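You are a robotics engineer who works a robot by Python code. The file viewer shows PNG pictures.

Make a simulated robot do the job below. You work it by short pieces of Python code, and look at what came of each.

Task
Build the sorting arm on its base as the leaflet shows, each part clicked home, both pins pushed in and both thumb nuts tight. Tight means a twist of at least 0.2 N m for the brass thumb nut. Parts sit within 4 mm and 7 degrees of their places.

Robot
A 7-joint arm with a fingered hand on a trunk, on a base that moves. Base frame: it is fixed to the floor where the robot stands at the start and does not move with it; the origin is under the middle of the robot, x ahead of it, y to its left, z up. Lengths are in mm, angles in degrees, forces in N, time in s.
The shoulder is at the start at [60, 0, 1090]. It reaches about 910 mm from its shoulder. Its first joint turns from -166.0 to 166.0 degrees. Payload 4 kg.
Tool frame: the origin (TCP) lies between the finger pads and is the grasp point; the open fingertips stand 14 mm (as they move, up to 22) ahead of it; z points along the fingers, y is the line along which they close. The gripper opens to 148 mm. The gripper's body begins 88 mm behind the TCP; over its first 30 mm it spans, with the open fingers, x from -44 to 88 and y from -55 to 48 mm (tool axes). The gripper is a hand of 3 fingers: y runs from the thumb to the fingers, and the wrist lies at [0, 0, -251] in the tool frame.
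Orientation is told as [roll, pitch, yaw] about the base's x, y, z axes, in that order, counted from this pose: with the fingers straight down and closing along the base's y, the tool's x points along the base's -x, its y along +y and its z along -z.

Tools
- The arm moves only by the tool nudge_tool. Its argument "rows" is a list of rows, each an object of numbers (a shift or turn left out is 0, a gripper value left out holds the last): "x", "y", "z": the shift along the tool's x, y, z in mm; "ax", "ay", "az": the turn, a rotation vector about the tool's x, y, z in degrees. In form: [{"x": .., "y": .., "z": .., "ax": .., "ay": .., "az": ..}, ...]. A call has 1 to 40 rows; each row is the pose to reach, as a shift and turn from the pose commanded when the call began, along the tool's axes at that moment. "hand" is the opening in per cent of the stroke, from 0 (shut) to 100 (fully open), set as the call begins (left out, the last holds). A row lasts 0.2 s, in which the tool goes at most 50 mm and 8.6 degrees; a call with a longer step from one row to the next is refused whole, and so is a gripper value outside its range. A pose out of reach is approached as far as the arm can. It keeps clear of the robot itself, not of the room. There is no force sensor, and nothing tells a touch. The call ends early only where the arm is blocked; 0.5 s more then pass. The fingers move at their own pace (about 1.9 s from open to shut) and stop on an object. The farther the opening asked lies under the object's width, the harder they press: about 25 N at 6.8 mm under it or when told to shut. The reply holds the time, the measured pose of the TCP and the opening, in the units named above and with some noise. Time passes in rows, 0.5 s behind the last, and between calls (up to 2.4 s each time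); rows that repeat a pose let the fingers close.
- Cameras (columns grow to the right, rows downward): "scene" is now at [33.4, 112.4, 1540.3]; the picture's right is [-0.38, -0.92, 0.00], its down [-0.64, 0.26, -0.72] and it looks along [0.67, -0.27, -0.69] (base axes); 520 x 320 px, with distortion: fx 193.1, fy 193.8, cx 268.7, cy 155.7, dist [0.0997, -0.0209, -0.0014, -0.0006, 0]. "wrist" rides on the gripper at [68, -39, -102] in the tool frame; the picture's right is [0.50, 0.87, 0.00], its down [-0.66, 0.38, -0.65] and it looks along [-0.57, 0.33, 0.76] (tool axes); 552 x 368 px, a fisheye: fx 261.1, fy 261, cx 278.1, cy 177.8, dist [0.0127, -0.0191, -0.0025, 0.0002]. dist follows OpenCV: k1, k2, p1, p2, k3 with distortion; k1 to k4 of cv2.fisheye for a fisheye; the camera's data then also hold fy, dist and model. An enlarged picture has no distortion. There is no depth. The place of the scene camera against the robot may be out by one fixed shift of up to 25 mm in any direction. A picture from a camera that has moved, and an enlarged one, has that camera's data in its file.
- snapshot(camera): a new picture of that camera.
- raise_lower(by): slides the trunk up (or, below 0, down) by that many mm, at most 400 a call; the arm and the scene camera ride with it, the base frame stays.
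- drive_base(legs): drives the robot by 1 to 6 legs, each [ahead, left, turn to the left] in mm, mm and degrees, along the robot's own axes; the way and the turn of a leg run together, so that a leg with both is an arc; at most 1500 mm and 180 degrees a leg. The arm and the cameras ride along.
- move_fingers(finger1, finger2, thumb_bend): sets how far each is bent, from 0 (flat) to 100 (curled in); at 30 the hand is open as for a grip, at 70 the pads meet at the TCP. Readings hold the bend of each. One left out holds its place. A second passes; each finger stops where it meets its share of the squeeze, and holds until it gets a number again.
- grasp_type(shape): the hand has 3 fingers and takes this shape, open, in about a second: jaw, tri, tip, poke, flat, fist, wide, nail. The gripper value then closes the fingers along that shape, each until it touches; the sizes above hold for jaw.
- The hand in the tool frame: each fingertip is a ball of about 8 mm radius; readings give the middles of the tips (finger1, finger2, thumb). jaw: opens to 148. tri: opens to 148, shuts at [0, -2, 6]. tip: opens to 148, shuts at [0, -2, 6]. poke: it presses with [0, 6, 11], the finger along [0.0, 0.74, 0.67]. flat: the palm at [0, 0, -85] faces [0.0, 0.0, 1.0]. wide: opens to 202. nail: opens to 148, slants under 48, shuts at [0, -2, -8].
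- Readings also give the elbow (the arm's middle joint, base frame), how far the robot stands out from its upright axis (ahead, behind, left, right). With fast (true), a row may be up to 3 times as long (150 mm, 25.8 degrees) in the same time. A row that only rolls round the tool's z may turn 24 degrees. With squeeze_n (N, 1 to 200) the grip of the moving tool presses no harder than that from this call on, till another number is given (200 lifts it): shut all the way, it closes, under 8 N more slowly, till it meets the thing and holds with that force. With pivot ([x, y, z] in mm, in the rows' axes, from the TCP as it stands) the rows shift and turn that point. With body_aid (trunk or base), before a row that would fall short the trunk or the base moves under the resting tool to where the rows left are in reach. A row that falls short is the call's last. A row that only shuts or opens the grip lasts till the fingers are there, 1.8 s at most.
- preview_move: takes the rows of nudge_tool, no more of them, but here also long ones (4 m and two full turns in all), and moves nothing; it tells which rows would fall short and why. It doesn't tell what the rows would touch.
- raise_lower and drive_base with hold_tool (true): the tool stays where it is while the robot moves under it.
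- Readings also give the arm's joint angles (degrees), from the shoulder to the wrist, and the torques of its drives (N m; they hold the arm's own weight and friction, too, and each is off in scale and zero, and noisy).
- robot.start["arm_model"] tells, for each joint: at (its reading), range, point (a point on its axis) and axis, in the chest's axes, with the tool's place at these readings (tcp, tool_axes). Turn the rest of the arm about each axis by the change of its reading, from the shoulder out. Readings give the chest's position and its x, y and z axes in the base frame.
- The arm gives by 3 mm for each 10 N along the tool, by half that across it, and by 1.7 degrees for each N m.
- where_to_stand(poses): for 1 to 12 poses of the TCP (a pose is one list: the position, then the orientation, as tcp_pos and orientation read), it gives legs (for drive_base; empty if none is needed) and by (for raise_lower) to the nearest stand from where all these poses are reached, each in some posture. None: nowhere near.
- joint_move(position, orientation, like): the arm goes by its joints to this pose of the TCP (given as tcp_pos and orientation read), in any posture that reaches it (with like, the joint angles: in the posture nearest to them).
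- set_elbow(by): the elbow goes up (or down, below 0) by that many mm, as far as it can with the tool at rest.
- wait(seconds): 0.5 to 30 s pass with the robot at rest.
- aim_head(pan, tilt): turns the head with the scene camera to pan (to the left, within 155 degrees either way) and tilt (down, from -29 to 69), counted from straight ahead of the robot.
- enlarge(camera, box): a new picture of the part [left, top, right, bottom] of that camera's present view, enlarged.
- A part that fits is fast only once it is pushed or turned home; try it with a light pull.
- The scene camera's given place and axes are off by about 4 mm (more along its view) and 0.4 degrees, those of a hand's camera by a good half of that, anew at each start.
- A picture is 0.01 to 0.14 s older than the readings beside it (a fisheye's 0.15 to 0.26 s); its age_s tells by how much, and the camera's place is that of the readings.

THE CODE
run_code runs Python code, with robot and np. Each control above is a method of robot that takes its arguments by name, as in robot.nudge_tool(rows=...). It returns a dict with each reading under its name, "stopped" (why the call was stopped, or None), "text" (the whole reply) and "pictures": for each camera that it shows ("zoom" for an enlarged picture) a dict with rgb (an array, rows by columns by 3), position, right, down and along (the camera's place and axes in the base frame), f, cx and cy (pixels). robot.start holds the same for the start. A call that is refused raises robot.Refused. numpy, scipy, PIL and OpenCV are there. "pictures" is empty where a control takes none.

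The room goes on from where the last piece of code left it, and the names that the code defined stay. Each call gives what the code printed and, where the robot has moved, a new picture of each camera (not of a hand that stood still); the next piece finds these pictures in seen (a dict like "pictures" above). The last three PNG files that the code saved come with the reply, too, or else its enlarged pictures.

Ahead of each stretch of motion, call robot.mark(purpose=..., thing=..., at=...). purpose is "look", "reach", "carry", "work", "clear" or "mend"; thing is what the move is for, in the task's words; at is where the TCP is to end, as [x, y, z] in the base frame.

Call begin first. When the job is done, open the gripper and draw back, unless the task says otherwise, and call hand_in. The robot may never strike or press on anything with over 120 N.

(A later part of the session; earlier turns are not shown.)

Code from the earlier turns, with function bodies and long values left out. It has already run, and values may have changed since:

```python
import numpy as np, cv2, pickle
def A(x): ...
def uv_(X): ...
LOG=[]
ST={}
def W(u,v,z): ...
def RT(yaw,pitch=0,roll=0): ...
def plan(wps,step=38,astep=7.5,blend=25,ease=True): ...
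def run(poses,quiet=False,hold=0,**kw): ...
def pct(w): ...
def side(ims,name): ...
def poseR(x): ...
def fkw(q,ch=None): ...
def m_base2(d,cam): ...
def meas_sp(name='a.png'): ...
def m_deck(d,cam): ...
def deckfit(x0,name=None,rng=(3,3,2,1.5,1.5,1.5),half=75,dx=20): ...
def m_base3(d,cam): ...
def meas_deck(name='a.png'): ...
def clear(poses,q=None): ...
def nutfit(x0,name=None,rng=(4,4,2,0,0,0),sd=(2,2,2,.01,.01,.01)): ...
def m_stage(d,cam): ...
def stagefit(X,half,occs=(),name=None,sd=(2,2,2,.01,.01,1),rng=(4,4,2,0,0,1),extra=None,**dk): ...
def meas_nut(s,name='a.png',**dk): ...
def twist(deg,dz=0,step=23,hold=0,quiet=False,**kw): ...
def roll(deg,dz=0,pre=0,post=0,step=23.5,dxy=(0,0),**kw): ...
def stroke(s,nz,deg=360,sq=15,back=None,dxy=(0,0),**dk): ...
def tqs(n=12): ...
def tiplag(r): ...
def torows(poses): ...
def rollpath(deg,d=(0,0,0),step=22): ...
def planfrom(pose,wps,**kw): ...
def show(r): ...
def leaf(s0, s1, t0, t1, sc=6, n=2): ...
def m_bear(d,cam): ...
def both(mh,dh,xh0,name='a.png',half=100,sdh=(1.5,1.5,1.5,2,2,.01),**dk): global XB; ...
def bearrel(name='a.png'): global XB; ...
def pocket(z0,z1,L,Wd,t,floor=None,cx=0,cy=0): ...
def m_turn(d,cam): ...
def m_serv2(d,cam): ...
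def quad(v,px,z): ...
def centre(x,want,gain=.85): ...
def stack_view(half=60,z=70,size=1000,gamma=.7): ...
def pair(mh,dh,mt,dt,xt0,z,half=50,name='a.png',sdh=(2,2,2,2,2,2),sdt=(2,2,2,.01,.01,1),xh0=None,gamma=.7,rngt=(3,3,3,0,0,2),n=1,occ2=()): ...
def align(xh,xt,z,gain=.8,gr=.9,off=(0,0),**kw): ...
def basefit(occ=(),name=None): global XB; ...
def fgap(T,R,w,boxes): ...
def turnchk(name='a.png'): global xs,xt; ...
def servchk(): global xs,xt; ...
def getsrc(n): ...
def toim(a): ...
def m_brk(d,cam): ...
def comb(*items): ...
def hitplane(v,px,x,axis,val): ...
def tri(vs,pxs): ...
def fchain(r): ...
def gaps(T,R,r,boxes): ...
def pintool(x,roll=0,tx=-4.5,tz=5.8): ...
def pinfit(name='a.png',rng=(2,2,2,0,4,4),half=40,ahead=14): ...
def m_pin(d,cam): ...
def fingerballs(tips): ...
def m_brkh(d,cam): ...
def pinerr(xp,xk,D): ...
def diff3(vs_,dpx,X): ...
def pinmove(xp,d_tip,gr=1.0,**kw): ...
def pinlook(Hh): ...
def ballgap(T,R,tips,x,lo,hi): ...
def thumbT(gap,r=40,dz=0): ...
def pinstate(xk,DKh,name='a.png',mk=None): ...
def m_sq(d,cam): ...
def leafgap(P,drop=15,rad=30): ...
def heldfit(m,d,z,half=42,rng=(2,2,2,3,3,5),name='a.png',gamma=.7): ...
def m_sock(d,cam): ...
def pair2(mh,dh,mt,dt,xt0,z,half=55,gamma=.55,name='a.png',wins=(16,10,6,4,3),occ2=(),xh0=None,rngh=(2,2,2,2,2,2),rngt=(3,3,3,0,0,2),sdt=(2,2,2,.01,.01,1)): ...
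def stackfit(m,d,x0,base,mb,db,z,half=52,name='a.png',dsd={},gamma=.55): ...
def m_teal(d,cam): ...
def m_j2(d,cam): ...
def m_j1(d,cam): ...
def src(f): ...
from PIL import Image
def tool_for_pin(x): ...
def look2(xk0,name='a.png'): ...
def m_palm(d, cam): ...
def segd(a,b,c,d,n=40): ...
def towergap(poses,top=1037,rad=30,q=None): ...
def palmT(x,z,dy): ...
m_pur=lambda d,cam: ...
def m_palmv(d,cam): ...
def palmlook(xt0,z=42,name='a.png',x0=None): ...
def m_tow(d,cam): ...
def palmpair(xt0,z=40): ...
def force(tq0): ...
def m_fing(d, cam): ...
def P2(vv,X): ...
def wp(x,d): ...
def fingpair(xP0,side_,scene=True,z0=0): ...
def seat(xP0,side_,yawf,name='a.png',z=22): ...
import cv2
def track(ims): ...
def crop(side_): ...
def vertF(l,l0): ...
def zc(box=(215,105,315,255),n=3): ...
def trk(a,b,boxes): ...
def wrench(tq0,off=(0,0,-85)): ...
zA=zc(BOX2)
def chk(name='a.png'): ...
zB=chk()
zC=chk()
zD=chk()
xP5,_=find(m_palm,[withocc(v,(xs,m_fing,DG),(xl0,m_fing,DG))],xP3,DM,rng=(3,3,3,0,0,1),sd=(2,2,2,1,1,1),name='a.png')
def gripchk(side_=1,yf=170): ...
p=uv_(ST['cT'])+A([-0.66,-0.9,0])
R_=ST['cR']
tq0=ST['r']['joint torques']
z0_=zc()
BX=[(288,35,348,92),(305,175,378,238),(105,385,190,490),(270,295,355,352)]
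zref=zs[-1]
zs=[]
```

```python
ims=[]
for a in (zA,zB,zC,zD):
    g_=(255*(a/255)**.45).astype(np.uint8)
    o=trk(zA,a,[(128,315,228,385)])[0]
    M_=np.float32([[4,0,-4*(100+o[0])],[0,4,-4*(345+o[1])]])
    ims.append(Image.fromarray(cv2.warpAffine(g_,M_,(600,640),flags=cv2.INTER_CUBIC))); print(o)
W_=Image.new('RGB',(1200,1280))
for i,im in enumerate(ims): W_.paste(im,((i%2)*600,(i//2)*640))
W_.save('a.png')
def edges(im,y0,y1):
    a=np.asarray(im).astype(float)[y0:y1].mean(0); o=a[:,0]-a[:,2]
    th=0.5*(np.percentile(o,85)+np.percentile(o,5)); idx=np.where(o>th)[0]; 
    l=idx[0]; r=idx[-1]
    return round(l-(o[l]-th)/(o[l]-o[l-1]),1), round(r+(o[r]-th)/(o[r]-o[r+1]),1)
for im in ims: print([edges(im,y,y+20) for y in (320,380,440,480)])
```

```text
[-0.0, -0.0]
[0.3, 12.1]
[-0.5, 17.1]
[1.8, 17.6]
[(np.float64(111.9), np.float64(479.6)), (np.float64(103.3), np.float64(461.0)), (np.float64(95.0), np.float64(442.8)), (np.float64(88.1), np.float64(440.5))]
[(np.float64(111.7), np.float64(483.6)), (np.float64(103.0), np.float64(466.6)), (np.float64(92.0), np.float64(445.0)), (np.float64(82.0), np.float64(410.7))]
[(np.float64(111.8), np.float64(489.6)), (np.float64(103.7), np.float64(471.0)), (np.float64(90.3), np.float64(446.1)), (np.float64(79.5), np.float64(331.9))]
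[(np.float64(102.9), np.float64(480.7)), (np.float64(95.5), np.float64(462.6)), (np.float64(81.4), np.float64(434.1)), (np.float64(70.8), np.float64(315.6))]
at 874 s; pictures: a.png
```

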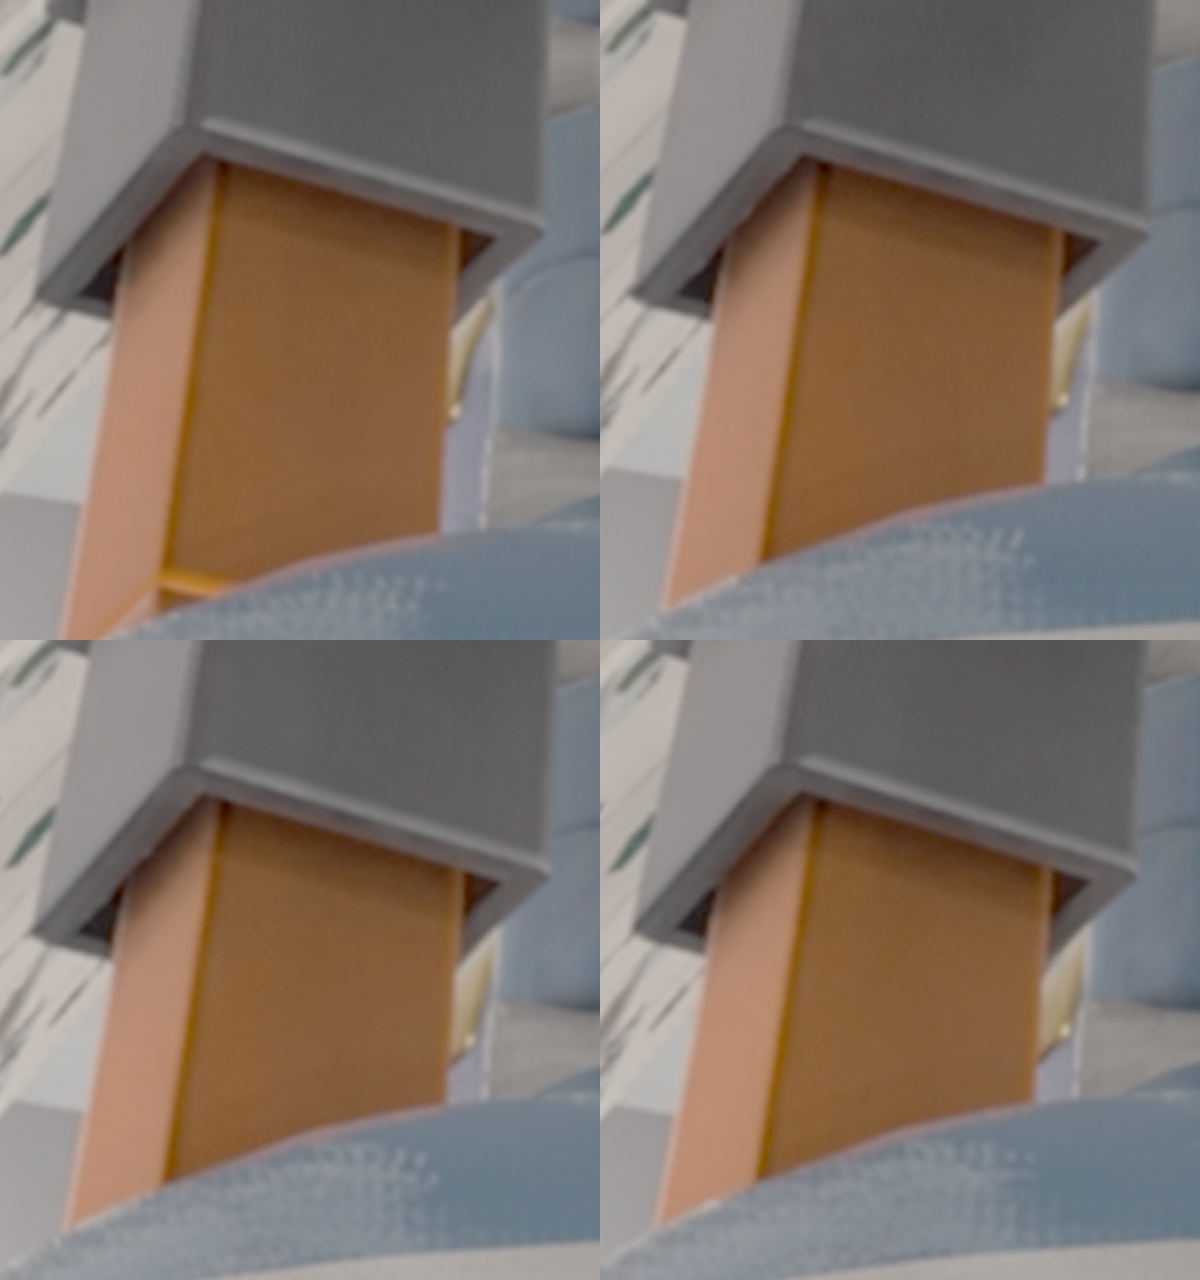

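```python
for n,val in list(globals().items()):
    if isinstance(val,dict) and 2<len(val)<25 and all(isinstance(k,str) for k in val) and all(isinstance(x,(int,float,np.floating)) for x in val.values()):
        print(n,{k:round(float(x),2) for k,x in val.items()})
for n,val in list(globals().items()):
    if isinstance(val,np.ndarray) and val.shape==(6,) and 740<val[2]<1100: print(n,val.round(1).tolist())
print(len(LOG),LOG[-1].keys())
```

```text
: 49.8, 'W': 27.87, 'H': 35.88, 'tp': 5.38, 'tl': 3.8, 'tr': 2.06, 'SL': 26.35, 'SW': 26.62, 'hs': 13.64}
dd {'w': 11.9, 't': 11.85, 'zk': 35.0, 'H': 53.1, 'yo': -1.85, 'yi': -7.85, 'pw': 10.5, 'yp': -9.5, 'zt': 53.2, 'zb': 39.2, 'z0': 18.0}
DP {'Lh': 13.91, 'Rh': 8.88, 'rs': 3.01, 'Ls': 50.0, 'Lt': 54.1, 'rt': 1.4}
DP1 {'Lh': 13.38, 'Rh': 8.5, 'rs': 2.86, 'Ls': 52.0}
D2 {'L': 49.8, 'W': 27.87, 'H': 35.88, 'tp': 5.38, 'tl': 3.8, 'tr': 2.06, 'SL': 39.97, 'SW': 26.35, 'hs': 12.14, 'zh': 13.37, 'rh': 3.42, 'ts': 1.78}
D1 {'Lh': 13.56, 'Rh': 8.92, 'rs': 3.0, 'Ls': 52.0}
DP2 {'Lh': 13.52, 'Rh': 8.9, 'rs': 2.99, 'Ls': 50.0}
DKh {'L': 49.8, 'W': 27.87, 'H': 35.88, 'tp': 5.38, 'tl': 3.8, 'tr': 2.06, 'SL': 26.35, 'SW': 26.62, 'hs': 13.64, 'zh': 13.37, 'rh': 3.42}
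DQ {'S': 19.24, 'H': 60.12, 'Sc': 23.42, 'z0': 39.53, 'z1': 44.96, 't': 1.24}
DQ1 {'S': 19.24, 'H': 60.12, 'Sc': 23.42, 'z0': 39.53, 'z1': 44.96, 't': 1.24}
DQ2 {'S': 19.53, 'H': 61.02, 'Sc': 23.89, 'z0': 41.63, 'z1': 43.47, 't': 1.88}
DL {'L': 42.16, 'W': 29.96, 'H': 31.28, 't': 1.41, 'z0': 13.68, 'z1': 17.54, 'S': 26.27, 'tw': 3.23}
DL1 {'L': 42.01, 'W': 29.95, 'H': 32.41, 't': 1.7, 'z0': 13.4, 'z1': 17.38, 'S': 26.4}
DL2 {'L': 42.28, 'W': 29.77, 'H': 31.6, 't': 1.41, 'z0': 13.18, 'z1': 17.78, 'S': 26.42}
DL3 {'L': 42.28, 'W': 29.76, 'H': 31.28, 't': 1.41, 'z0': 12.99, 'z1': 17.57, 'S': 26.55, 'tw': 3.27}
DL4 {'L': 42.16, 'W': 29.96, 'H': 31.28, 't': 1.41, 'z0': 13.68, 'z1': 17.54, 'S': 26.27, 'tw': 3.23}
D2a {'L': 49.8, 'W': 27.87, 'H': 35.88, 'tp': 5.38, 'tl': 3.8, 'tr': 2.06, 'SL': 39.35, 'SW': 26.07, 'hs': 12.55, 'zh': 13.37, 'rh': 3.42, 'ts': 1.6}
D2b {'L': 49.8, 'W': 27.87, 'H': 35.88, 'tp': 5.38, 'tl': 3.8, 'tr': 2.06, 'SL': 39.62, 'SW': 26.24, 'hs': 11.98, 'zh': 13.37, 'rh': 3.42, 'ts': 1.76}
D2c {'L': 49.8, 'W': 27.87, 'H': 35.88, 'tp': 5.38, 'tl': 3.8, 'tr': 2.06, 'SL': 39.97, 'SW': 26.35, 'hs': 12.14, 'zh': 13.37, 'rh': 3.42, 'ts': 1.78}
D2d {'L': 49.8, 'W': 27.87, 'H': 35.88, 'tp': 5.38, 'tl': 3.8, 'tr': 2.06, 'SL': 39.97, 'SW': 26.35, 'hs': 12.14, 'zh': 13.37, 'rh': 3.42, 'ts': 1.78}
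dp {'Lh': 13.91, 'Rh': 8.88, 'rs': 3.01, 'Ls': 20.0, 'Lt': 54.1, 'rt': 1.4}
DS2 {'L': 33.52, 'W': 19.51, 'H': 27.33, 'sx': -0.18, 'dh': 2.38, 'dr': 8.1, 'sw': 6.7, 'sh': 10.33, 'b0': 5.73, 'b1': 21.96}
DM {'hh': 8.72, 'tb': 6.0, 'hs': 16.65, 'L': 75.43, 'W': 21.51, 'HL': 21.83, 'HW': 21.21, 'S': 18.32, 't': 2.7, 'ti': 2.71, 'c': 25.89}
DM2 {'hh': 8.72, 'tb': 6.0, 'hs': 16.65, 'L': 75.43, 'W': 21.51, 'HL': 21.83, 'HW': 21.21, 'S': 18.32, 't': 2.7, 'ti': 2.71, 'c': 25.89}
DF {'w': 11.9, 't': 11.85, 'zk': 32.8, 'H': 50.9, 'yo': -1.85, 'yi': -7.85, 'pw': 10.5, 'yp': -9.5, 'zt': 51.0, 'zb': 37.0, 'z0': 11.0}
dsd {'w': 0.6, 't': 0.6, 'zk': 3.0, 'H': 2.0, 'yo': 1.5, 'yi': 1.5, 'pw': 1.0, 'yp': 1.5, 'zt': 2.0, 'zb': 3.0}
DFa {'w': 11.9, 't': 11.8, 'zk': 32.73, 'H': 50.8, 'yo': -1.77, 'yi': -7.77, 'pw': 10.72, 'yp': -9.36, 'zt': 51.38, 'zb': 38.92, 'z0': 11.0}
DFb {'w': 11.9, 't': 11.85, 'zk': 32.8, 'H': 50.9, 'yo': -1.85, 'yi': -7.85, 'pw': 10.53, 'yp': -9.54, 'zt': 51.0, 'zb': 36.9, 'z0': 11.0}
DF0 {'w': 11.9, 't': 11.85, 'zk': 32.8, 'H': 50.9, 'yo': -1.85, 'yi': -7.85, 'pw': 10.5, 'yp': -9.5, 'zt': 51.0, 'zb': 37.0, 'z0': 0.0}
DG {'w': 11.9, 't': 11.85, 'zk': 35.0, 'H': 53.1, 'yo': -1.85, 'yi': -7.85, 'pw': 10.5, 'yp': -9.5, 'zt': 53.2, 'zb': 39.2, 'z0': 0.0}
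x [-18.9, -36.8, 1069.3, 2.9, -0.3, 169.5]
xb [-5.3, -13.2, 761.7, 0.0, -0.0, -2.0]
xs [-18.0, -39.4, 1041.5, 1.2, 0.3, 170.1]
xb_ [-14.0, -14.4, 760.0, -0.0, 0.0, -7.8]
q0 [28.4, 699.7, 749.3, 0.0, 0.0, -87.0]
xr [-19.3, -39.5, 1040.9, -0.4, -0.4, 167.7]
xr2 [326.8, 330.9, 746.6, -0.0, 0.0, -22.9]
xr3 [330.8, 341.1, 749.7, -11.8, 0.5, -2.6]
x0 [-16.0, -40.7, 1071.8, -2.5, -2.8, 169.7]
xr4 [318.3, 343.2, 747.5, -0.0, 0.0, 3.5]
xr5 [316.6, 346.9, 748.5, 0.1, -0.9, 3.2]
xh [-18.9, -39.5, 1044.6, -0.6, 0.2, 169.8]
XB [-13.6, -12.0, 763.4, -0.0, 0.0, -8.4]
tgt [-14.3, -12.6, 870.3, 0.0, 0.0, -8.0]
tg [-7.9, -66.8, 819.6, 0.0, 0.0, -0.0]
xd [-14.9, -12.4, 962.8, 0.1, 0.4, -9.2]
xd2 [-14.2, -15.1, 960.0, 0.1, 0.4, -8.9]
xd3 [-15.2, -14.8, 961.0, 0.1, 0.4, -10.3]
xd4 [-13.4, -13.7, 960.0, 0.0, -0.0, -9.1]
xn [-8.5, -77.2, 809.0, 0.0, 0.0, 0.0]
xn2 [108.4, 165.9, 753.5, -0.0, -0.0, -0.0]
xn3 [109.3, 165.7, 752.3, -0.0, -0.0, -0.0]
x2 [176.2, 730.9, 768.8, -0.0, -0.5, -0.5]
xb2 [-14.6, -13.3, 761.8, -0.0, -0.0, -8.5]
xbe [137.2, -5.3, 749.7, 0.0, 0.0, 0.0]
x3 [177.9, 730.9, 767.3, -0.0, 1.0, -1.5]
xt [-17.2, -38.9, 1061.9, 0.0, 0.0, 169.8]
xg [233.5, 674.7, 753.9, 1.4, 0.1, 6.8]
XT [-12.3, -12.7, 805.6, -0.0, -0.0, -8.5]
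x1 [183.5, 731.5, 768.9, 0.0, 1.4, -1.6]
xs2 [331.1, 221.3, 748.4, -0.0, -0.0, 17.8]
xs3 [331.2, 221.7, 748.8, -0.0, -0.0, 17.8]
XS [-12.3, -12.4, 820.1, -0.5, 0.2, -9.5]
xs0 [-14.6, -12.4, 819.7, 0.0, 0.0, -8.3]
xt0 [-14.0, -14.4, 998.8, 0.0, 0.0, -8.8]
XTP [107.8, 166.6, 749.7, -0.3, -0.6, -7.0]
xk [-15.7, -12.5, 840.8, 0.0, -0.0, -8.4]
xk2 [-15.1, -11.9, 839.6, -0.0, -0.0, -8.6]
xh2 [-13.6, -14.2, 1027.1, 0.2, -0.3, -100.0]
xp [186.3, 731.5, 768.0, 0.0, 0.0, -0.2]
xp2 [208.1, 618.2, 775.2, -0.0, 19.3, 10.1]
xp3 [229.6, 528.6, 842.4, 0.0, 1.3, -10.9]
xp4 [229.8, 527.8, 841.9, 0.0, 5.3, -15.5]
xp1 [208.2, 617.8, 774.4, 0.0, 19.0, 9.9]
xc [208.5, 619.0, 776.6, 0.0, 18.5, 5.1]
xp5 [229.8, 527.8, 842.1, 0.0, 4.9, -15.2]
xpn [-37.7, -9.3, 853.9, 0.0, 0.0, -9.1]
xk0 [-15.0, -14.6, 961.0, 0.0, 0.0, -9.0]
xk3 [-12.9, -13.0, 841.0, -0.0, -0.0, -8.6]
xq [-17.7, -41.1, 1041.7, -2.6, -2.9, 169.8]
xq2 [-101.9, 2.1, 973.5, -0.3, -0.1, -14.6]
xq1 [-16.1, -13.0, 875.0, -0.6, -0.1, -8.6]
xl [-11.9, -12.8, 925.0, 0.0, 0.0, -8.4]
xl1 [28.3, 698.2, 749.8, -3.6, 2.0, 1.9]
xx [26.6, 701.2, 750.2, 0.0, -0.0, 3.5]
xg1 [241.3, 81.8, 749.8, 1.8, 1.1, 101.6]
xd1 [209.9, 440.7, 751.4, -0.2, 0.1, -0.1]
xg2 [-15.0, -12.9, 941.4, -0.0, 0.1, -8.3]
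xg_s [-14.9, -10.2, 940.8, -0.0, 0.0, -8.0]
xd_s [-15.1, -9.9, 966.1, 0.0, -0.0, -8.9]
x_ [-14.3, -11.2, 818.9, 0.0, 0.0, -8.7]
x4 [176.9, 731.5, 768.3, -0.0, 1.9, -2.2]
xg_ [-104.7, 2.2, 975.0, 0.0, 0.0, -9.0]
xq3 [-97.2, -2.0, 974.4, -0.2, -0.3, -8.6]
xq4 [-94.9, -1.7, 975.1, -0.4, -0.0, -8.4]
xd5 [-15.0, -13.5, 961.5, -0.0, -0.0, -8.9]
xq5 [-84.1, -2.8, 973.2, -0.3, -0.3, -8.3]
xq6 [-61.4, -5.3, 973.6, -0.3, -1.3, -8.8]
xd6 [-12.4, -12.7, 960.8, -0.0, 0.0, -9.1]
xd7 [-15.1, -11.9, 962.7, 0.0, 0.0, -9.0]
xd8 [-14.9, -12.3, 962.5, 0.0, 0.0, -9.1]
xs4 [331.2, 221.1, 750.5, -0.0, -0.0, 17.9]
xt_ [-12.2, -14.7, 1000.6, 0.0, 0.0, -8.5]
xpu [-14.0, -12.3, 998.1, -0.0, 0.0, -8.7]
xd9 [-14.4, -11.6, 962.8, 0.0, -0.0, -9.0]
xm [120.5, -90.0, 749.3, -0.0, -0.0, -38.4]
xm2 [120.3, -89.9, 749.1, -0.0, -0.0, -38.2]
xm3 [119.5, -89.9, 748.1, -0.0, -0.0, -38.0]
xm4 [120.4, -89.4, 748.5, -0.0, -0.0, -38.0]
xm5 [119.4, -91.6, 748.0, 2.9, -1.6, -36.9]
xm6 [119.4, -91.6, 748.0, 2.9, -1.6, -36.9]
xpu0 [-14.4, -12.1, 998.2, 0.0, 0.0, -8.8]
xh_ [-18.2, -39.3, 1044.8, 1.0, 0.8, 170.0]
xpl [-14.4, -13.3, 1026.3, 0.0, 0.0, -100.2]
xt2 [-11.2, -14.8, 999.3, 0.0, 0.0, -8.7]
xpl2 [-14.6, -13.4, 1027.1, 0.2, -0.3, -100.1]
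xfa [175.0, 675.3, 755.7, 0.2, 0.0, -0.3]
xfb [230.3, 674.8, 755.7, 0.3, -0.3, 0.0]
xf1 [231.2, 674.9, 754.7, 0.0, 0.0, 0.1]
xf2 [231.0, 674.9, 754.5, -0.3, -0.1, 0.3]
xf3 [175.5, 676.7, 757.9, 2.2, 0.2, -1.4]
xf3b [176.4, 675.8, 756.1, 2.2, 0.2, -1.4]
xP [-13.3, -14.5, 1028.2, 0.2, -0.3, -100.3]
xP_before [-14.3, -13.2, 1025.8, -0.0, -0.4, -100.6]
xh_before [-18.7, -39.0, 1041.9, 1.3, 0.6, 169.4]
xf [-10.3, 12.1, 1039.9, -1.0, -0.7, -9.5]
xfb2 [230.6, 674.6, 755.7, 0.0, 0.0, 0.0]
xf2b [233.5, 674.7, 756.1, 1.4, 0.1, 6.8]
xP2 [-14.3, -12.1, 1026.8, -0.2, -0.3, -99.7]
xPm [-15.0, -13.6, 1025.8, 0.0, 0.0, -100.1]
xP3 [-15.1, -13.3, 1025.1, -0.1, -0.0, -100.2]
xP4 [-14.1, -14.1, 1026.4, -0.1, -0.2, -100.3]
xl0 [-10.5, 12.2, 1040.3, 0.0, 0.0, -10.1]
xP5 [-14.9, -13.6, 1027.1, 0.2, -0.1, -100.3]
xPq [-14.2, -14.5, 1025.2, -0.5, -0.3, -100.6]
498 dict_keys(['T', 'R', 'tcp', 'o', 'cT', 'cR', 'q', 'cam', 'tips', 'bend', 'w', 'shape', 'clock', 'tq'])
at 874 s; pictures: none, as the robot has not moved
```

```python
def Jpos(q):
    J=[]
    for i in range(7):
        d=np.zeros(7); d[i]=0.05
        J.append((fkw(q+d)[0]-fkw(q-d)[0])/1000/np.radians(0.1))
    return A(J)
base=None
for i,L in enumerate(LOG):
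    if i<250: continue
    p_=uv_(L['T']); c_=uv_(L['cT'])
    near=np.hypot(p_[0]+14,p_[1]+13)<45 and L['R'][2,2]<-0.97
    if not near: base=None; continue
    if base is None or np.abs(A(L['q'])-A(base['q']))[:6].max()>4: base=L
    w=A([1,1,1,1,3,3,3.]); F=np.linalg.lstsq(Jpos(A(L['q']))*w[:,None],(A(L['tq'])-A(base['tq']))*w,rcond=None)[0]
    print(i,'t%.0f'%L['clock'],'cmd z %.1f meas %.1f err %.1f Fz %.1f w %.1f'%(c_[2],p_[2],p_[2]-c_[2],F[2],L['w']),'*' if base is L else '')
```

```text
.0 meas 999.4 err 4.4 Fz 0.0 w 31.8 *
331 t587 cmd z 992.5 meas 997.9 err 5.5 Fz -2.7 w 32.3 
332 t588 cmd z 1001.3 meas 1000.4 err -0.8 Fz 10.8 w 32.0 
333 t589 cmd z 1003.5 meas 1000.6 err -2.9 Fz 15.7 w 31.9 
334 t589 cmd z 1000.9 meas 1001.3 err 0.4 Fz 11.6 w 31.9 
335 t591 cmd z 1000.9 meas 1000.8 err -0.1 Fz 11.4 w 53.5 
349 t634 cmd z 981.6 meas 981.8 err 0.2 Fz 0.0 w 62.8 *
350 t636 cmd z 981.6 meas 980.6 err -1.0 Fz 0.4 w 62.9 
351 t637 cmd z 981.6 meas 982.7 err 1.1 Fz 0.0 w 63.2 *
352 t638 cmd z 981.6 meas 981.6 err -0.0 Fz -1.5 w 63.3 
353 t644 cmd z 981.6 meas 979.8 err -1.8 Fz 1.2 w 26.7 
354 t664 cmd z 1021.6 meas 1019.2 err -2.4 Fz 0.0 w 44.8 *
358 t674 cmd z 1047.0 meas 1046.4 err -0.6 Fz 0.0 w 20.5 *
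359 t675 cmd z 1040.0 meas 1039.8 err -0.2 Fz -0.7 w 20.4 
360 t677 cmd z 1032.5 meas 1031.2 err -1.2 Fz 0.2 w 20.5 
361 t678 cmd z 1023.5 meas 1024.1 err 0.7 Fz 0.0 w 20.5 *
362 t680 cmd z 1018.5 meas 1022.8 err 4.3 Fz -12.6 w 21.7 
363 t682 cmd z 1027.0 meas 1023.8 err -3.2 Fz 9.1 w 19.5 
364 t682 cmd z 1024.2 meas 1022.3 err -1.9 Fz 2.9 w 20.5 
365 t684 cmd z 1024.2 meas 1024.2 err -0.0 Fz 2.1 w 45.8 
370 t695 cmd z 1062.1 meas 1062.3 err 0.2 Fz 0.0 w 26.8 *
371 t697 cmd z 1055.1 meas 1053.5 err -1.6 Fz 2.4 w 25.8 
372 t698 cmd z 1055.5 meas 1054.7 err -0.8 Fz 1.0 w 24.8 
373 t700 cmd z 1050.1 meas 1048.9 err -1.2 Fz 1.1 w 26.7 
374 t701 cmd z 1044.1 meas 1043.6 err -0.5 Fz -1.7 w 24.1 
375 t702 cmd z 1040.1 meas 1040.8 err 0.7 Fz 0.5 w 25.1 
376 t706 cmd z 1062.3 meas 1062.8 err 0.5 Fz 0.8 w 47.3 
377 t707 cmd z 1053.3 meas 1056.0 err 2.7 Fz -6.7 w 47.3 
378 t709 cmd z 1048.8 meas 1056.0 err 7.2 Fz -17.2 w 47.3 
379 t710 cmd z 1062.8 meas 1061.5 err -1.3 Fz 1.4 w 47.1 
380 t712 cmd z 1044.7 meas 1043.8 err -0.9 Fz 0.0 w 52.9 *
381 t714 cmd z 1044.7 meas 1042.5 err -2.2 Fz 2.1 w 31.1 
382 t715 cmd z 1048.7 meas 1045.6 err -3.1 Fz 10.6 w 28.9 
383 t716 cmd z 1045.7 meas 1045.0 err -0.7 Fz 2.1 w 29.2 
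384 t717 cmd z 1045.7 meas 1045.6 err -0.1 Fz -0.0 w 54.1 
385 t718 cmd z 1079.7 meas 1080.4 err 0.7 Fz 0.0 w 54.2 *
391 t736 cmd z 1103.2 meas 1103.0 err -0.2 Fz 0.0 w 12.3 *
392 t737 cmd z 1093.6 meas 1092.4 err -1.2 Fz 0.5 w 11.7 
393 t739 cmd z 1084.6 meas 1085.1 err 0.5 Fz 0.0 w 11.6 *
394 t741 cmd z 1074.6 meas 1074.7 err 0.1 Fz -0.1 w 11.6 
395 t743 cmd z 1069.1 meas 1073.5 err 4.3 Fz -12.8 w 12.6 
396 t745 cmd z 1076.4 meas 1076.5 err 0.1 Fz -0.3 w 12.6 
397 t746 cmd z 1082.4 meas 1081.3 err -1.1 Fz -0.9 w 12.5 
398 t747 cmd z 1068.9 meas 1073.1 err 4.1 Fz -15.2 w 12.7 
399 t749 cmd z 1066.1 meas 1071.0 err 4.8 Fz -15.4 w 13.8 
400 t751 cmd z 1073.6 meas 1074.4 err 0.8 Fz -0.9 w 12.2 
401 t752 cmd z 1073.6 meas 1073.2 err -0.4 Fz 0.4 w 26.4 
402 t754 cmd z 1116.0 meas 1116.7 err 0.7 Fz 0.0 w 26.3 *
403 t756 cmd z 1104.0 meas 1107.4 err 3.5 Fz -10.1 w 26.3 
404 t758 cmd z 1099.0 meas 1108.6 err 9.6 Fz -23.6 w 26.6 
405 t760 cmd z 1075.8 meas 1076.6 err 0.8 Fz 0.0 w 25.8 *
406 t761 cmd z 1075.8 meas 1076.4 err 0.6 Fz -1.1 w 11.3 
407 t762 cmd z 1078.3 meas 1078.3 err -0.0 Fz -0.4 w 11.3 
408 t764 cmd z 1105.3 meas 1105.0 err -0.3 Fz -2.5 w 11.3 
409 t765 cmd z 1093.3 meas 1092.9 err -0.4 Fz -1.4 w 11.3 
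410 t766 cmd z 1084.3 meas 1084.4 err 0.1 Fz -0.8 w 11.4 
411 t768 cmd z 1075.3 meas 1074.7 err -0.6 Fz -1.8 w 11.4 
412 t768 cmd z 1073.1 meas 1074.6 err 1.5 Fz -4.1 w 11.4 
413 t769 cmd z 1070.9 meas 1074.2 err 3.3 Fz -8.3 w 11.2 
414 t769 cmd z 1068.7 meas 1073.9 err 5.2 Fz -13.4 w 11.9 
415 t770 cmd z 1073.1 meas 1074.1 err 1.0 Fz -5.6 w 11.9 
416 t771 cmd z 1074.0 meas 1075.0 err 1.0 Fz -2.3 w 11.9 
417 t772 cmd z 1074.9 meas 1075.0 err 0.1 Fz -1.7 w 11.9 
418 t772 cmd z 1075.8 meas 1076.1 err 0.3 Fz 0.7 w 11.9 
419 t773 cmd z 1075.8 meas 1076.0 err 0.2 Fz -0.8 w 11.9 
420 t773 cmd z 1076.7 meas 1075.9 err -0.8 Fz 0.2 w 11.9 
421 t774 cmd z 1077.6 meas 1077.1 err -0.5 Fz -0.6 w 11.9 
422 t774 cmd z 1078.5 meas 1078.6 err 0.1 Fz 0.5 w 11.9 
423 t775 cmd z 1079.4 meas 1079.3 err -0.1 Fz -0.1 w 11.9 
424 t776 cmd z 1095.4 meas 1095.0 err -0.4 Fz -1.7 w 12.0 
425 t781 cmd z 1099.9 meas 1100.0 err 0.0 Fz 0.0 w 11.7 *
426 t783 cmd z 1092.4 meas 1093.3 err 0.9 Fz 0.2 w 12.0 
427 t785 cmd z 1083.4 meas 1084.5 err 1.1 Fz -0.7 w 12.0 
428 t786 cmd z 1075.4 meas 1074.4 err -1.0 Fz 1.1 w 12.0 
429 t787 cmd z 1069.4 meas 1073.5 err 4.1 Fz -11.1 w 12.6 
430 t788 cmd z 1068.1 meas 1073.3 err 5.2 Fz -13.4 w 12.7 
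431 t790 cmd z 1075.3 meas 1076.3 err 1.0 Fz 0.2 w 12.2 
432 t791 cmd z 1076.7 meas 1078.0 err 1.3 Fz 0.4 w 12.2 
433 t793 cmd z 1097.7 meas 1098.0 err 0.3 Fz -0.5 w 12.2 
434 t794 cmd z 1084.7 meas 1084.9 err 0.2 Fz 1.2 w 12.2 
435 t796 cmd z 1074.5 meas 1074.5 err -0.0 Fz -0.1 w 12.3 
436 t797 cmd z 1072.0 meas 1073.9 err 1.9 Fz -4.1 w 12.6 
437 t798 cmd z 1069.8 meas 1073.5 err 3.7 Fz -8.6 w 12.7 
438 t799 cmd z 1067.8 meas 1073.2 err 5.4 Fz -13.0 w 13.0 
439 t800 cmd z 1070.8 meas 1073.5 err 2.7 Fz -7.9 w 13.0 
440 t802 cmd z 1072.3 meas 1074.0 err 1.7 Fz -3.6 w 12.9 
441 t803 cmd z 1073.1 meas 1074.1 err 1.0 Fz -2.8 w 12.9 
442 t804 cmd z 1073.9 meas 1074.3 err 0.4 Fz -1.1 w 12.9 
443 t805 cmd z 1074.7 meas 1074.4 err -0.3 Fz -1.5 w 12.7 
444 t806 cmd z 1075.5 meas 1074.0 err -1.5 Fz 0.2 w 12.7 
445 t807 cmd z 1076.3 meas 1075.6 err -0.7 Fz 0.5 w 12.7 
446 t808 cmd z 1073.0 meas 1073.7 err 0.7 Fz -2.6 w 12.8 
447 t810 cmd z 1109.0 meas 1108.9 err -0.1 Fz -0.4 w 26.3 
453 t828 cmd z 1099.8 meas 1100.6 err 0.7 Fz 0.0 w 9.8 *
454 t828 cmd z 1091.2 meas 1092.1 err 0.9 Fz 1.7 w 10.1 
455 t829 cmd z 1083.2 meas 1081.4 err -1.8 Fz 1.5 w 10.2 
456 t830 cmd z 1072.5 meas 1073.8 err 1.3 Fz 0.0 w 9.9 *
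457 t831 cmd z 1070.4 meas 1073.1 err 2.7 Fz -3.8 w 10.0 
458 t832 cmd z 1069.3 meas 1073.5 err 4.2 Fz -4.9 w 10.0 
459 t833 cmd z 1076.8 meas 1077.4 err 0.6 Fz 6.3 w 10.1 
460 t834 cmd z 1100.0 meas 1099.2 err -0.8 Fz 5.7 w 10.1 
461 t835 cmd z 1092.7 meas 1091.8 err -0.8 Fz 7.7 w 10.6 
462 t836 cmd z 1076.5 meas 1076.5 err 0.0 Fz 8.3 w 10.0 
463 t838 cmd z 1069.4 meas 1073.5 err 4.1 Fz -3.0 w 10.8 
464 t838 cmd z 1073.2 meas 1074.7 err 1.5 Fz 5.2 w 10.9 
465 t839 cmd z 1074.4 meas 1075.0 err 0.6 Fz 6.4 w 9.8 
466 t840 cmd z 1075.4 meas 1074.7 err -0.7 Fz 6.6 w 10.7 
467 t840 cmd z 1076.4 meas 1076.0 err -0.4 Fz 6.7 w 11.0 
468 t841 cmd z 1073.0 meas 1074.1 err 1.1 Fz 4.1 w 11.0 
469 t844 cmd z 1073.0 meas 1073.0 err -0.0 Fz 7.2 w 110.1 
470 t845 cmd z 1018.0 meas 1018.2 err 0.2 Fz 0.0 w 110.4 *
471 t846 cmd z 1002.0 meas 1004.7 err 2.7 Fz -8.4 w 110.4 
472 t848 cmd z 992.0 meas 1001.4 err 9.4 Fz -31.5 w 110.4 
473 t849 cmd z 984.5 meas 1001.8 err 17.3 Fz -52.7 w 110.4 
474 t850 cmd z 978.5 meas 1004.5 err 26.0 Fz -8.6 w 110.4 
475 t851 cmd z 1045.0 meas 1044.5 err -0.5 Fz 0.0 w 110.4 *
476 t853 cmd z 1073.9 meas 1071.2 err -2.7 Fz 0.0 w 72.6 *
477 t854 cmd z 1073.9 meas 1070.8 err -3.1 Fz 0.4 w 26.0 
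478 t855 cmd z 1076.5 meas 1075.1 err -1.3 Fz 0.6 w 26.7 
479 t857 cmd z 1076.5 meas 1074.8 err -1.7 Fz 0.6 w 10.3 
480 t858 cmd z 1077.7 meas 1076.5 err -1.2 Fz 1.8 w 9.6 
481 t859 cmd z 1078.9 meas 1076.5 err -2.4 Fz 1.7 w 9.6 
482 t859 cmd z 1076.5 meas 1076.9 err 0.4 Fz -1.3 w 9.5 
483 t861 cmd z 1076.5 meas 1075.9 err -0.6 Fz 0.5 w 27.3 
484 t862 cmd z 1075.9 meas 1074.0 err -1.9 Fz 0.6 w 27.4 
485 t862 cmd z 1075.9 meas 1074.0 err -1.9 Fz -0.3 w 27.4 
486 t864 cmd z 1075.9 meas 1074.0 err -1.9 Fz 0.5 w 11.3 
487 t865 cmd z 1105.9 meas 1104.1 err -1.8 Fz 0.0 w 11.3 *
488 t866 cmd z 1094.5 meas 1093.4 err -1.1 Fz -1.1 w 11.3 
489 t870 cmd z 1076.5 meas 1075.1 err -1.4 Fz 0.0 w 11.3 *
490 t871 cmd z 1073.3 meas 1073.1 err -0.2 Fz -3.3 w 11.5 
491 t872 cmd z 1069.3 meas 1073.1 err 3.8 Fz -9.9 w 11.6 
492 t872 cmd z 1073.6 meas 1073.8 err 0.2 Fz -1.5 w 11.6 
493 t873 cmd z 1074.6 meas 1074.7 err 0.1 Fz 1.6 w 11.6 
494 t873 cmd z 1075.4 meas 1074.7 err -0.7 Fz 1.6 w 11.6 
495 t873 cmd z 1076.2 meas 1076.1 err -0.1 Fz 2.6 w 11.6 
496 t874 cmd z 1077.2 meas 1075.5 err -1.7 Fz 1.5 w 11.6 
497 t874 cmd z 1079.2 meas 1078.4 err -0.8 Fz 1.7 w 11.6
at 874 s; pictures: none, as the robot has not moved
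```

```python
robot.mark(purpose="mend",thing="second orange finger, lift clear and press home",at=[float(a) for a in W(p[0],p[1],1070)])
run([(W(p[0],p[1],z),R_) for z in (1085,1093,1100,1102,1098,1093)])
xh,xP,v,vs=fingpair(xP5,+1,scene=False)
```

```text
t876 uvz [ -21.57  -37.76 1090.35] rpy [-0.06  0.95 91.96] err [-1.16  2.13 -2.65] [ 0.25  0.48 -0.14] w 12.1 q [  6  20 -56 107  18  62 109] elb [-139  243 1460] chest z 1151.8
fit [ -21.    -38.35 1059.73    1.03    0.44  169.55] +- [0.1  0.13 0.25 0.17 0.13 0.44] {} n [173] rms 0.71
fit [ -16.98  -13.25 1023.9     0.36   -0.27  -99.92] +- [0.13 0.17 0.31 0.18 0.19 0.14] {} n [214] rms 0.91
foot-socket [-0.74  0.49  4.63] rot [  1.    0.4 169.6] -99.9 J [-0.64, -10.06, -1.87, -5.53, -0.03, -0.12, 0.02] [[4.5, 10.7, 25.5], [8.9, -10.4, 25.8], [-11.4, -3.1, 25.7]]
held [ 0.1  -0.52 30.63]
at 876 s; pictures: scene, wrist, a.png
```

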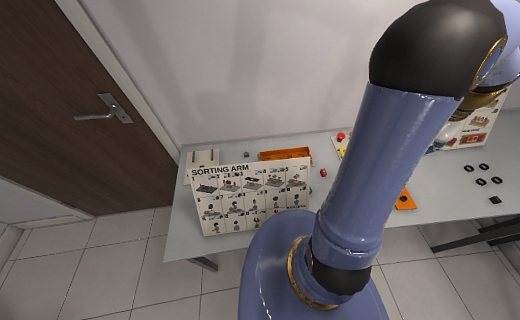

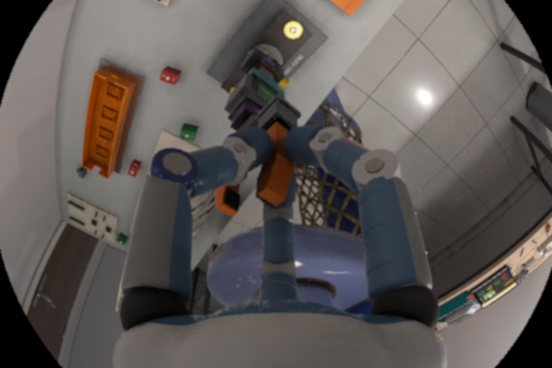

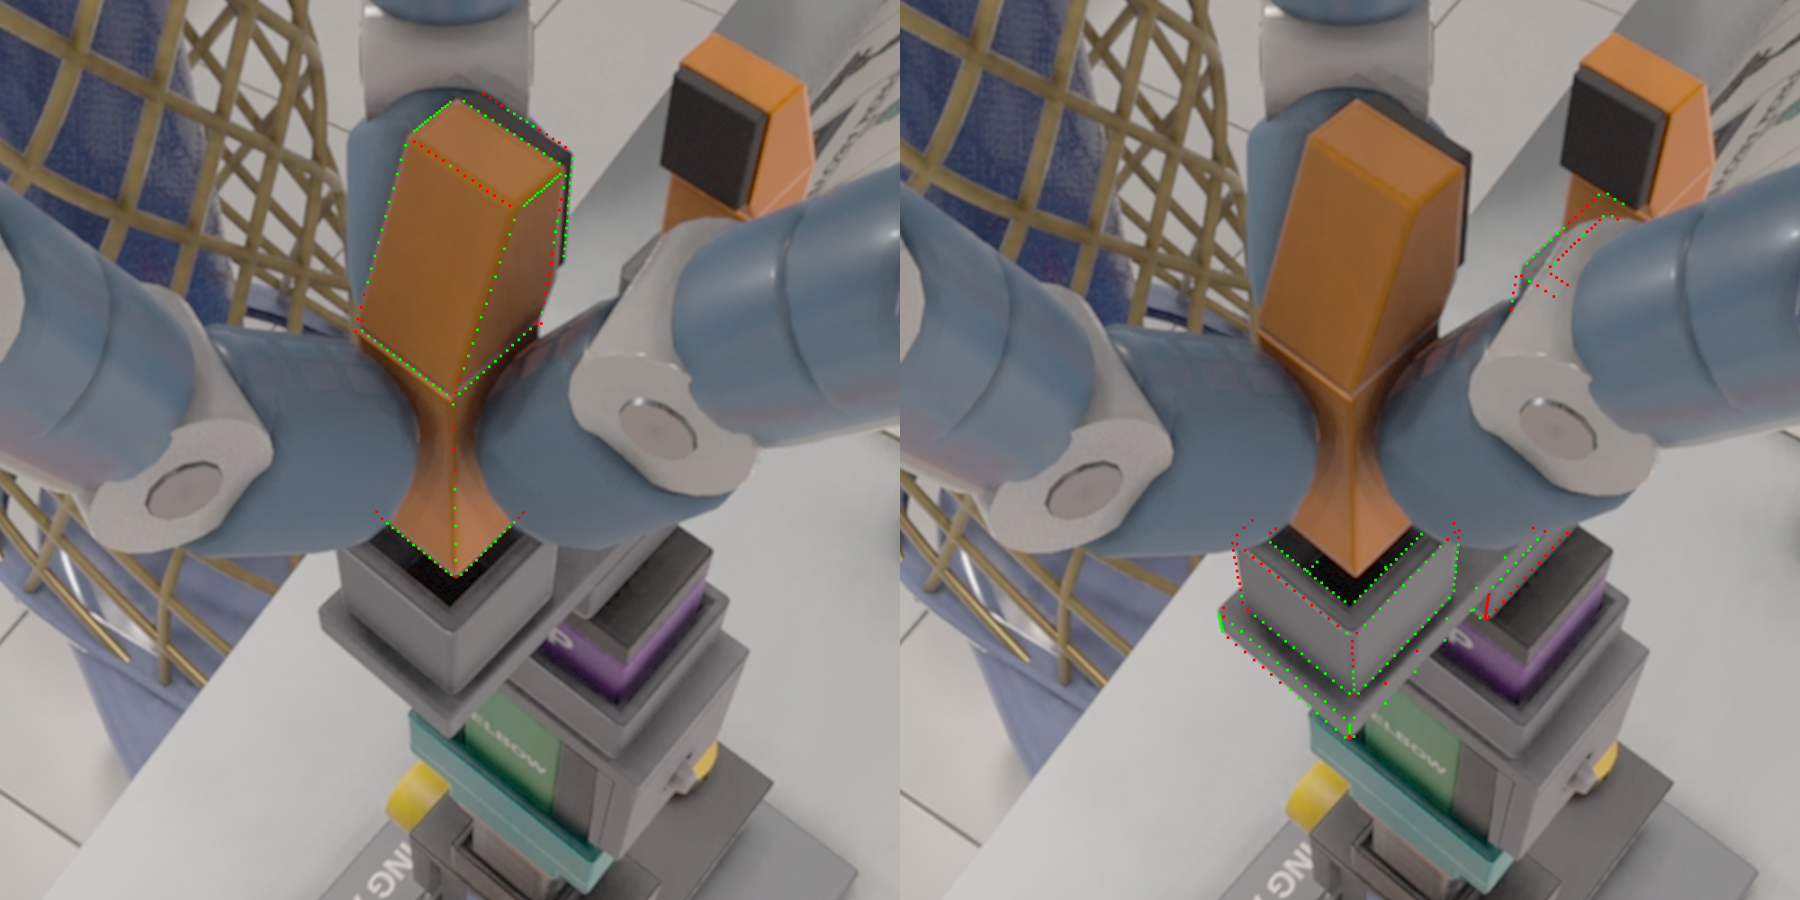

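```python
tq0=ST['r']['joint torques']
p=p+A([-0.25,-0.45,0])
run([(W(p[0],p[1],z),R_) for z in (1091,1088,1084,1080,1076.5,1074,1072,1070.3,1068.8)],hold=2)
force(tq0)
xh,xP,v,vs=fingpair(xP5,+1,scene=False,z0=16)
```

```text
t879 uvz [ -19.93  -37.86 1072.91] rpy [ 0.04  1.3  92.02] err [0.72 2.47 4.11] [-0.11  0.56 -0.09] w 12.4 q [  8  22 -55 108  20  59 107] elb [-130  242 1457] chest z 1150.5
force by hand (u,v,z) [  1.    1.4 -14.7]
fit [ -19.13  -39.26 1042.75    0.36    0.54  170.36] +- [0.22 0.38 0.26 0.53 0.29 0.54] {} n [151] rms 0.73
fit [ -13.93  -13.03 1025.95    0.06   -0.13 -100.69] +- [0.13 0.2  0.26 0.21 0.25 0.13] {} n [119] rms 0.79
foot-socket [  0.82  -0.21 -14.52] rot [  0.4   0.5 170.4] -100.7 J [-0.78, -5.85, 0.28, -1.18, 0.44, 0.24, 0.02] [[5.0, 10.3, 25.0], [9.1, -11.0, 25.4], [-11.1, -3.4, 25.3]]
held [ 0.74 -0.78 30.18]
at 879 s; pictures: scene, wrist, a.png
```

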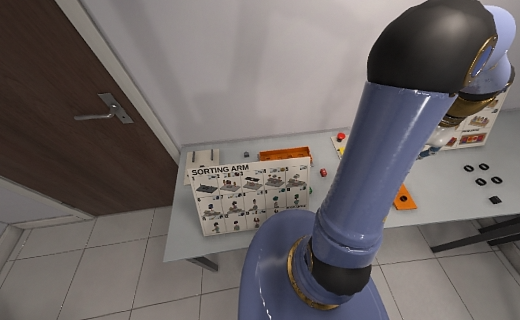

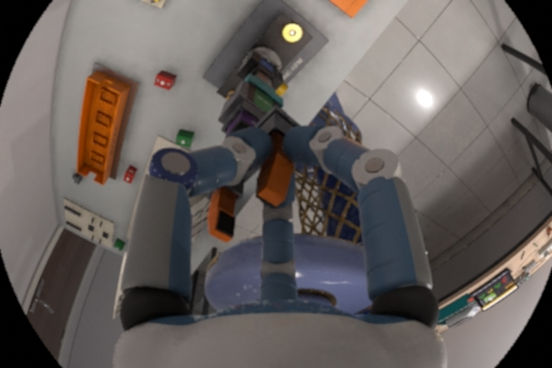

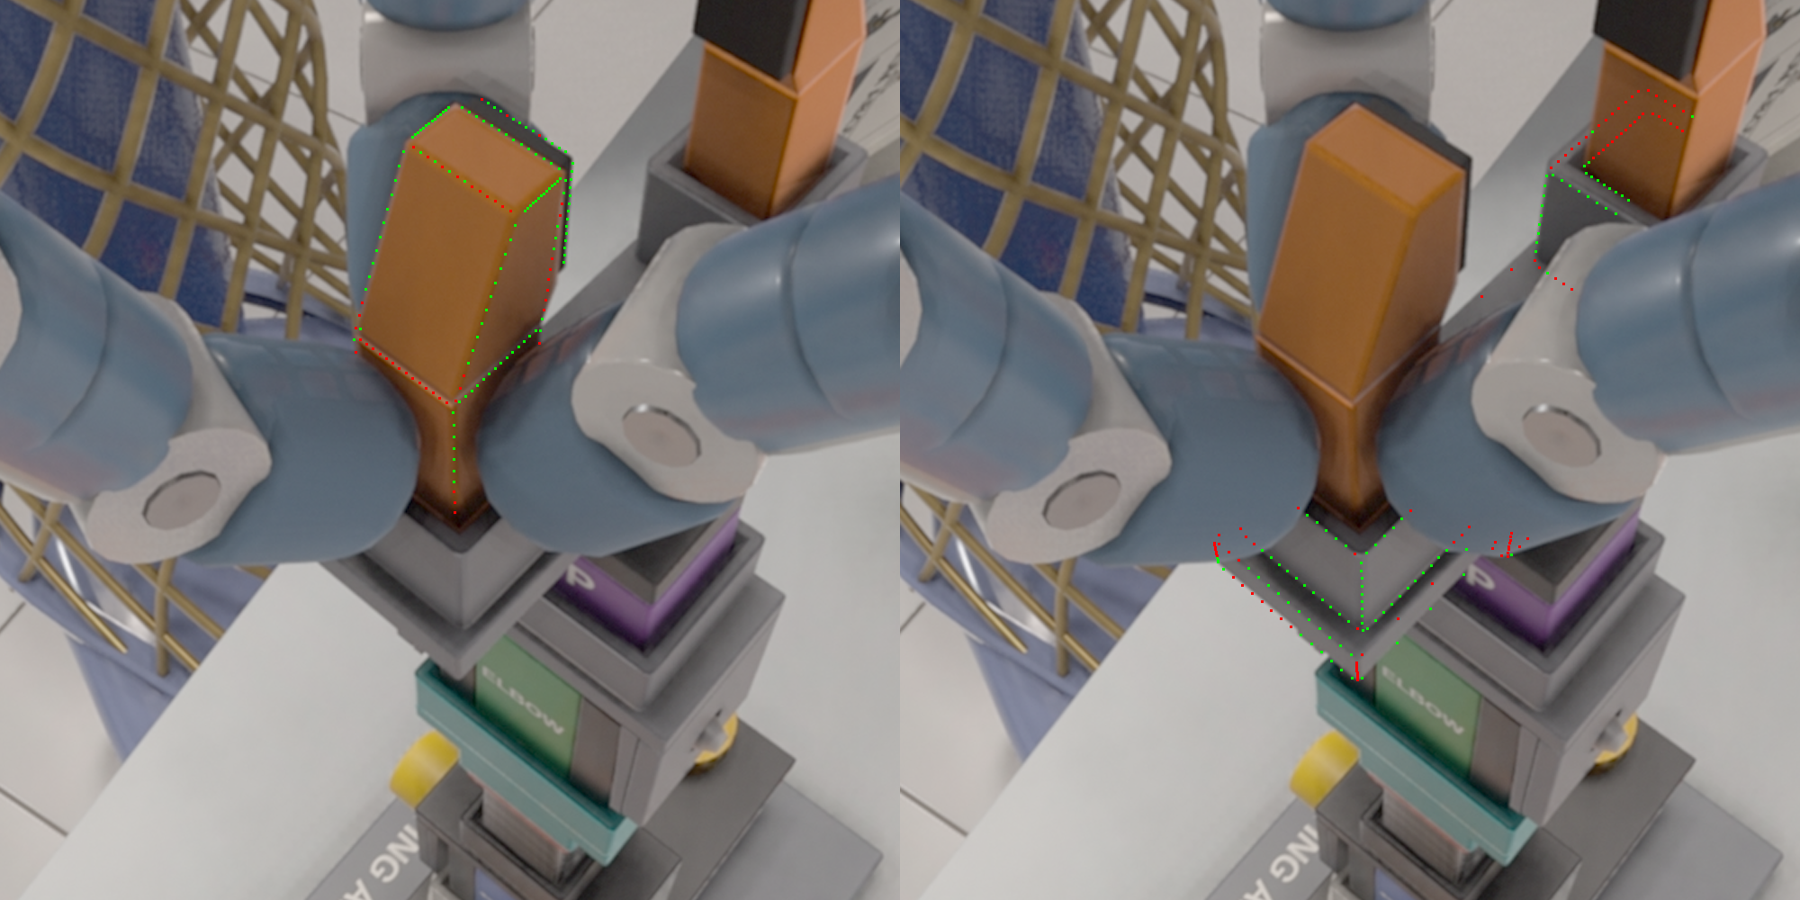

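```python
robot.mark(purpose="clear",thing="second orange finger",at=[float(a) for a in W(p[0],p[1],1073)])
run([(W(p[0],p[1],1072.8),R_)],quiet=True)
run([(W(p[0],p[1],1072.8),R_)],hand=56,quiet=True)
g=A([-12.3,9.8,1075.8])
robot.mark(purpose="reach",thing="first orange finger, light pull",at=[float(a) for a in W(*g)])
P=plan([(W(*g),RT(68))],step=14,astep=6)
mn=99
for T_,Rr in P:
    for tp in ST['r']['fingertips']:
        X=uv_(T_+Rr@A(tp))
        for c_ in ((-10.4,12.0),(-19.3,-38.9)): mn=min(mn,np.hypot(X[0]-c_[0],X[1]-c_[1]))
print('min tip distance to a post',mn,ST['r']['fingertips'])
assert mn>25
run(P,hold=1,quiet=True)
run([P[-1]],hand=pct(27))
xs,xP,v=seat(xP5,-1,-10)
print('tcp in finger',(poseR(xs).T@(ST['T']-W(*xs[:3]))).round(2))
```

```text
min tip distance to a post 30.19823016215964 [[41.7, 25.5, 6.2], [-42.8, 25.1, 6.0], [-0.2, -48.7, 6.0]]
t884 uvz [ -11.62   11.03 1074.95] rpy [ 0.68  0.19 68.09] err [ 0.68  1.23 -0.85] [0.08 0.7  0.09] w 25.8 q [ -6  19 -63 114  19  59 137] elb [-140  271 1466] chest z 1151.9
fit [ -14.67  -14.6  1026.6     0.06   -0.08  -99.87] +- [0.09 0.36 0.58 0.26 0.21 0.29] {} n [119] rms 0.93
fit [ -10.39   10.75 1041.97    1.02    0.15   -9.65] +- [0.1  0.17 0.34 0.33 0.13 0.36] {} n [170] rms 0.67
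foot-rim [  0.17  -0.11 -16.03] tips [[-15.5, -14.1, 28.5], [-7.8, 18.5, 27.6], [18.0, -3.4, 27.3]]
tcp in finger [-1.44  0.63 32.97]
at 885 s; pictures: scene, wrist, a.png
```

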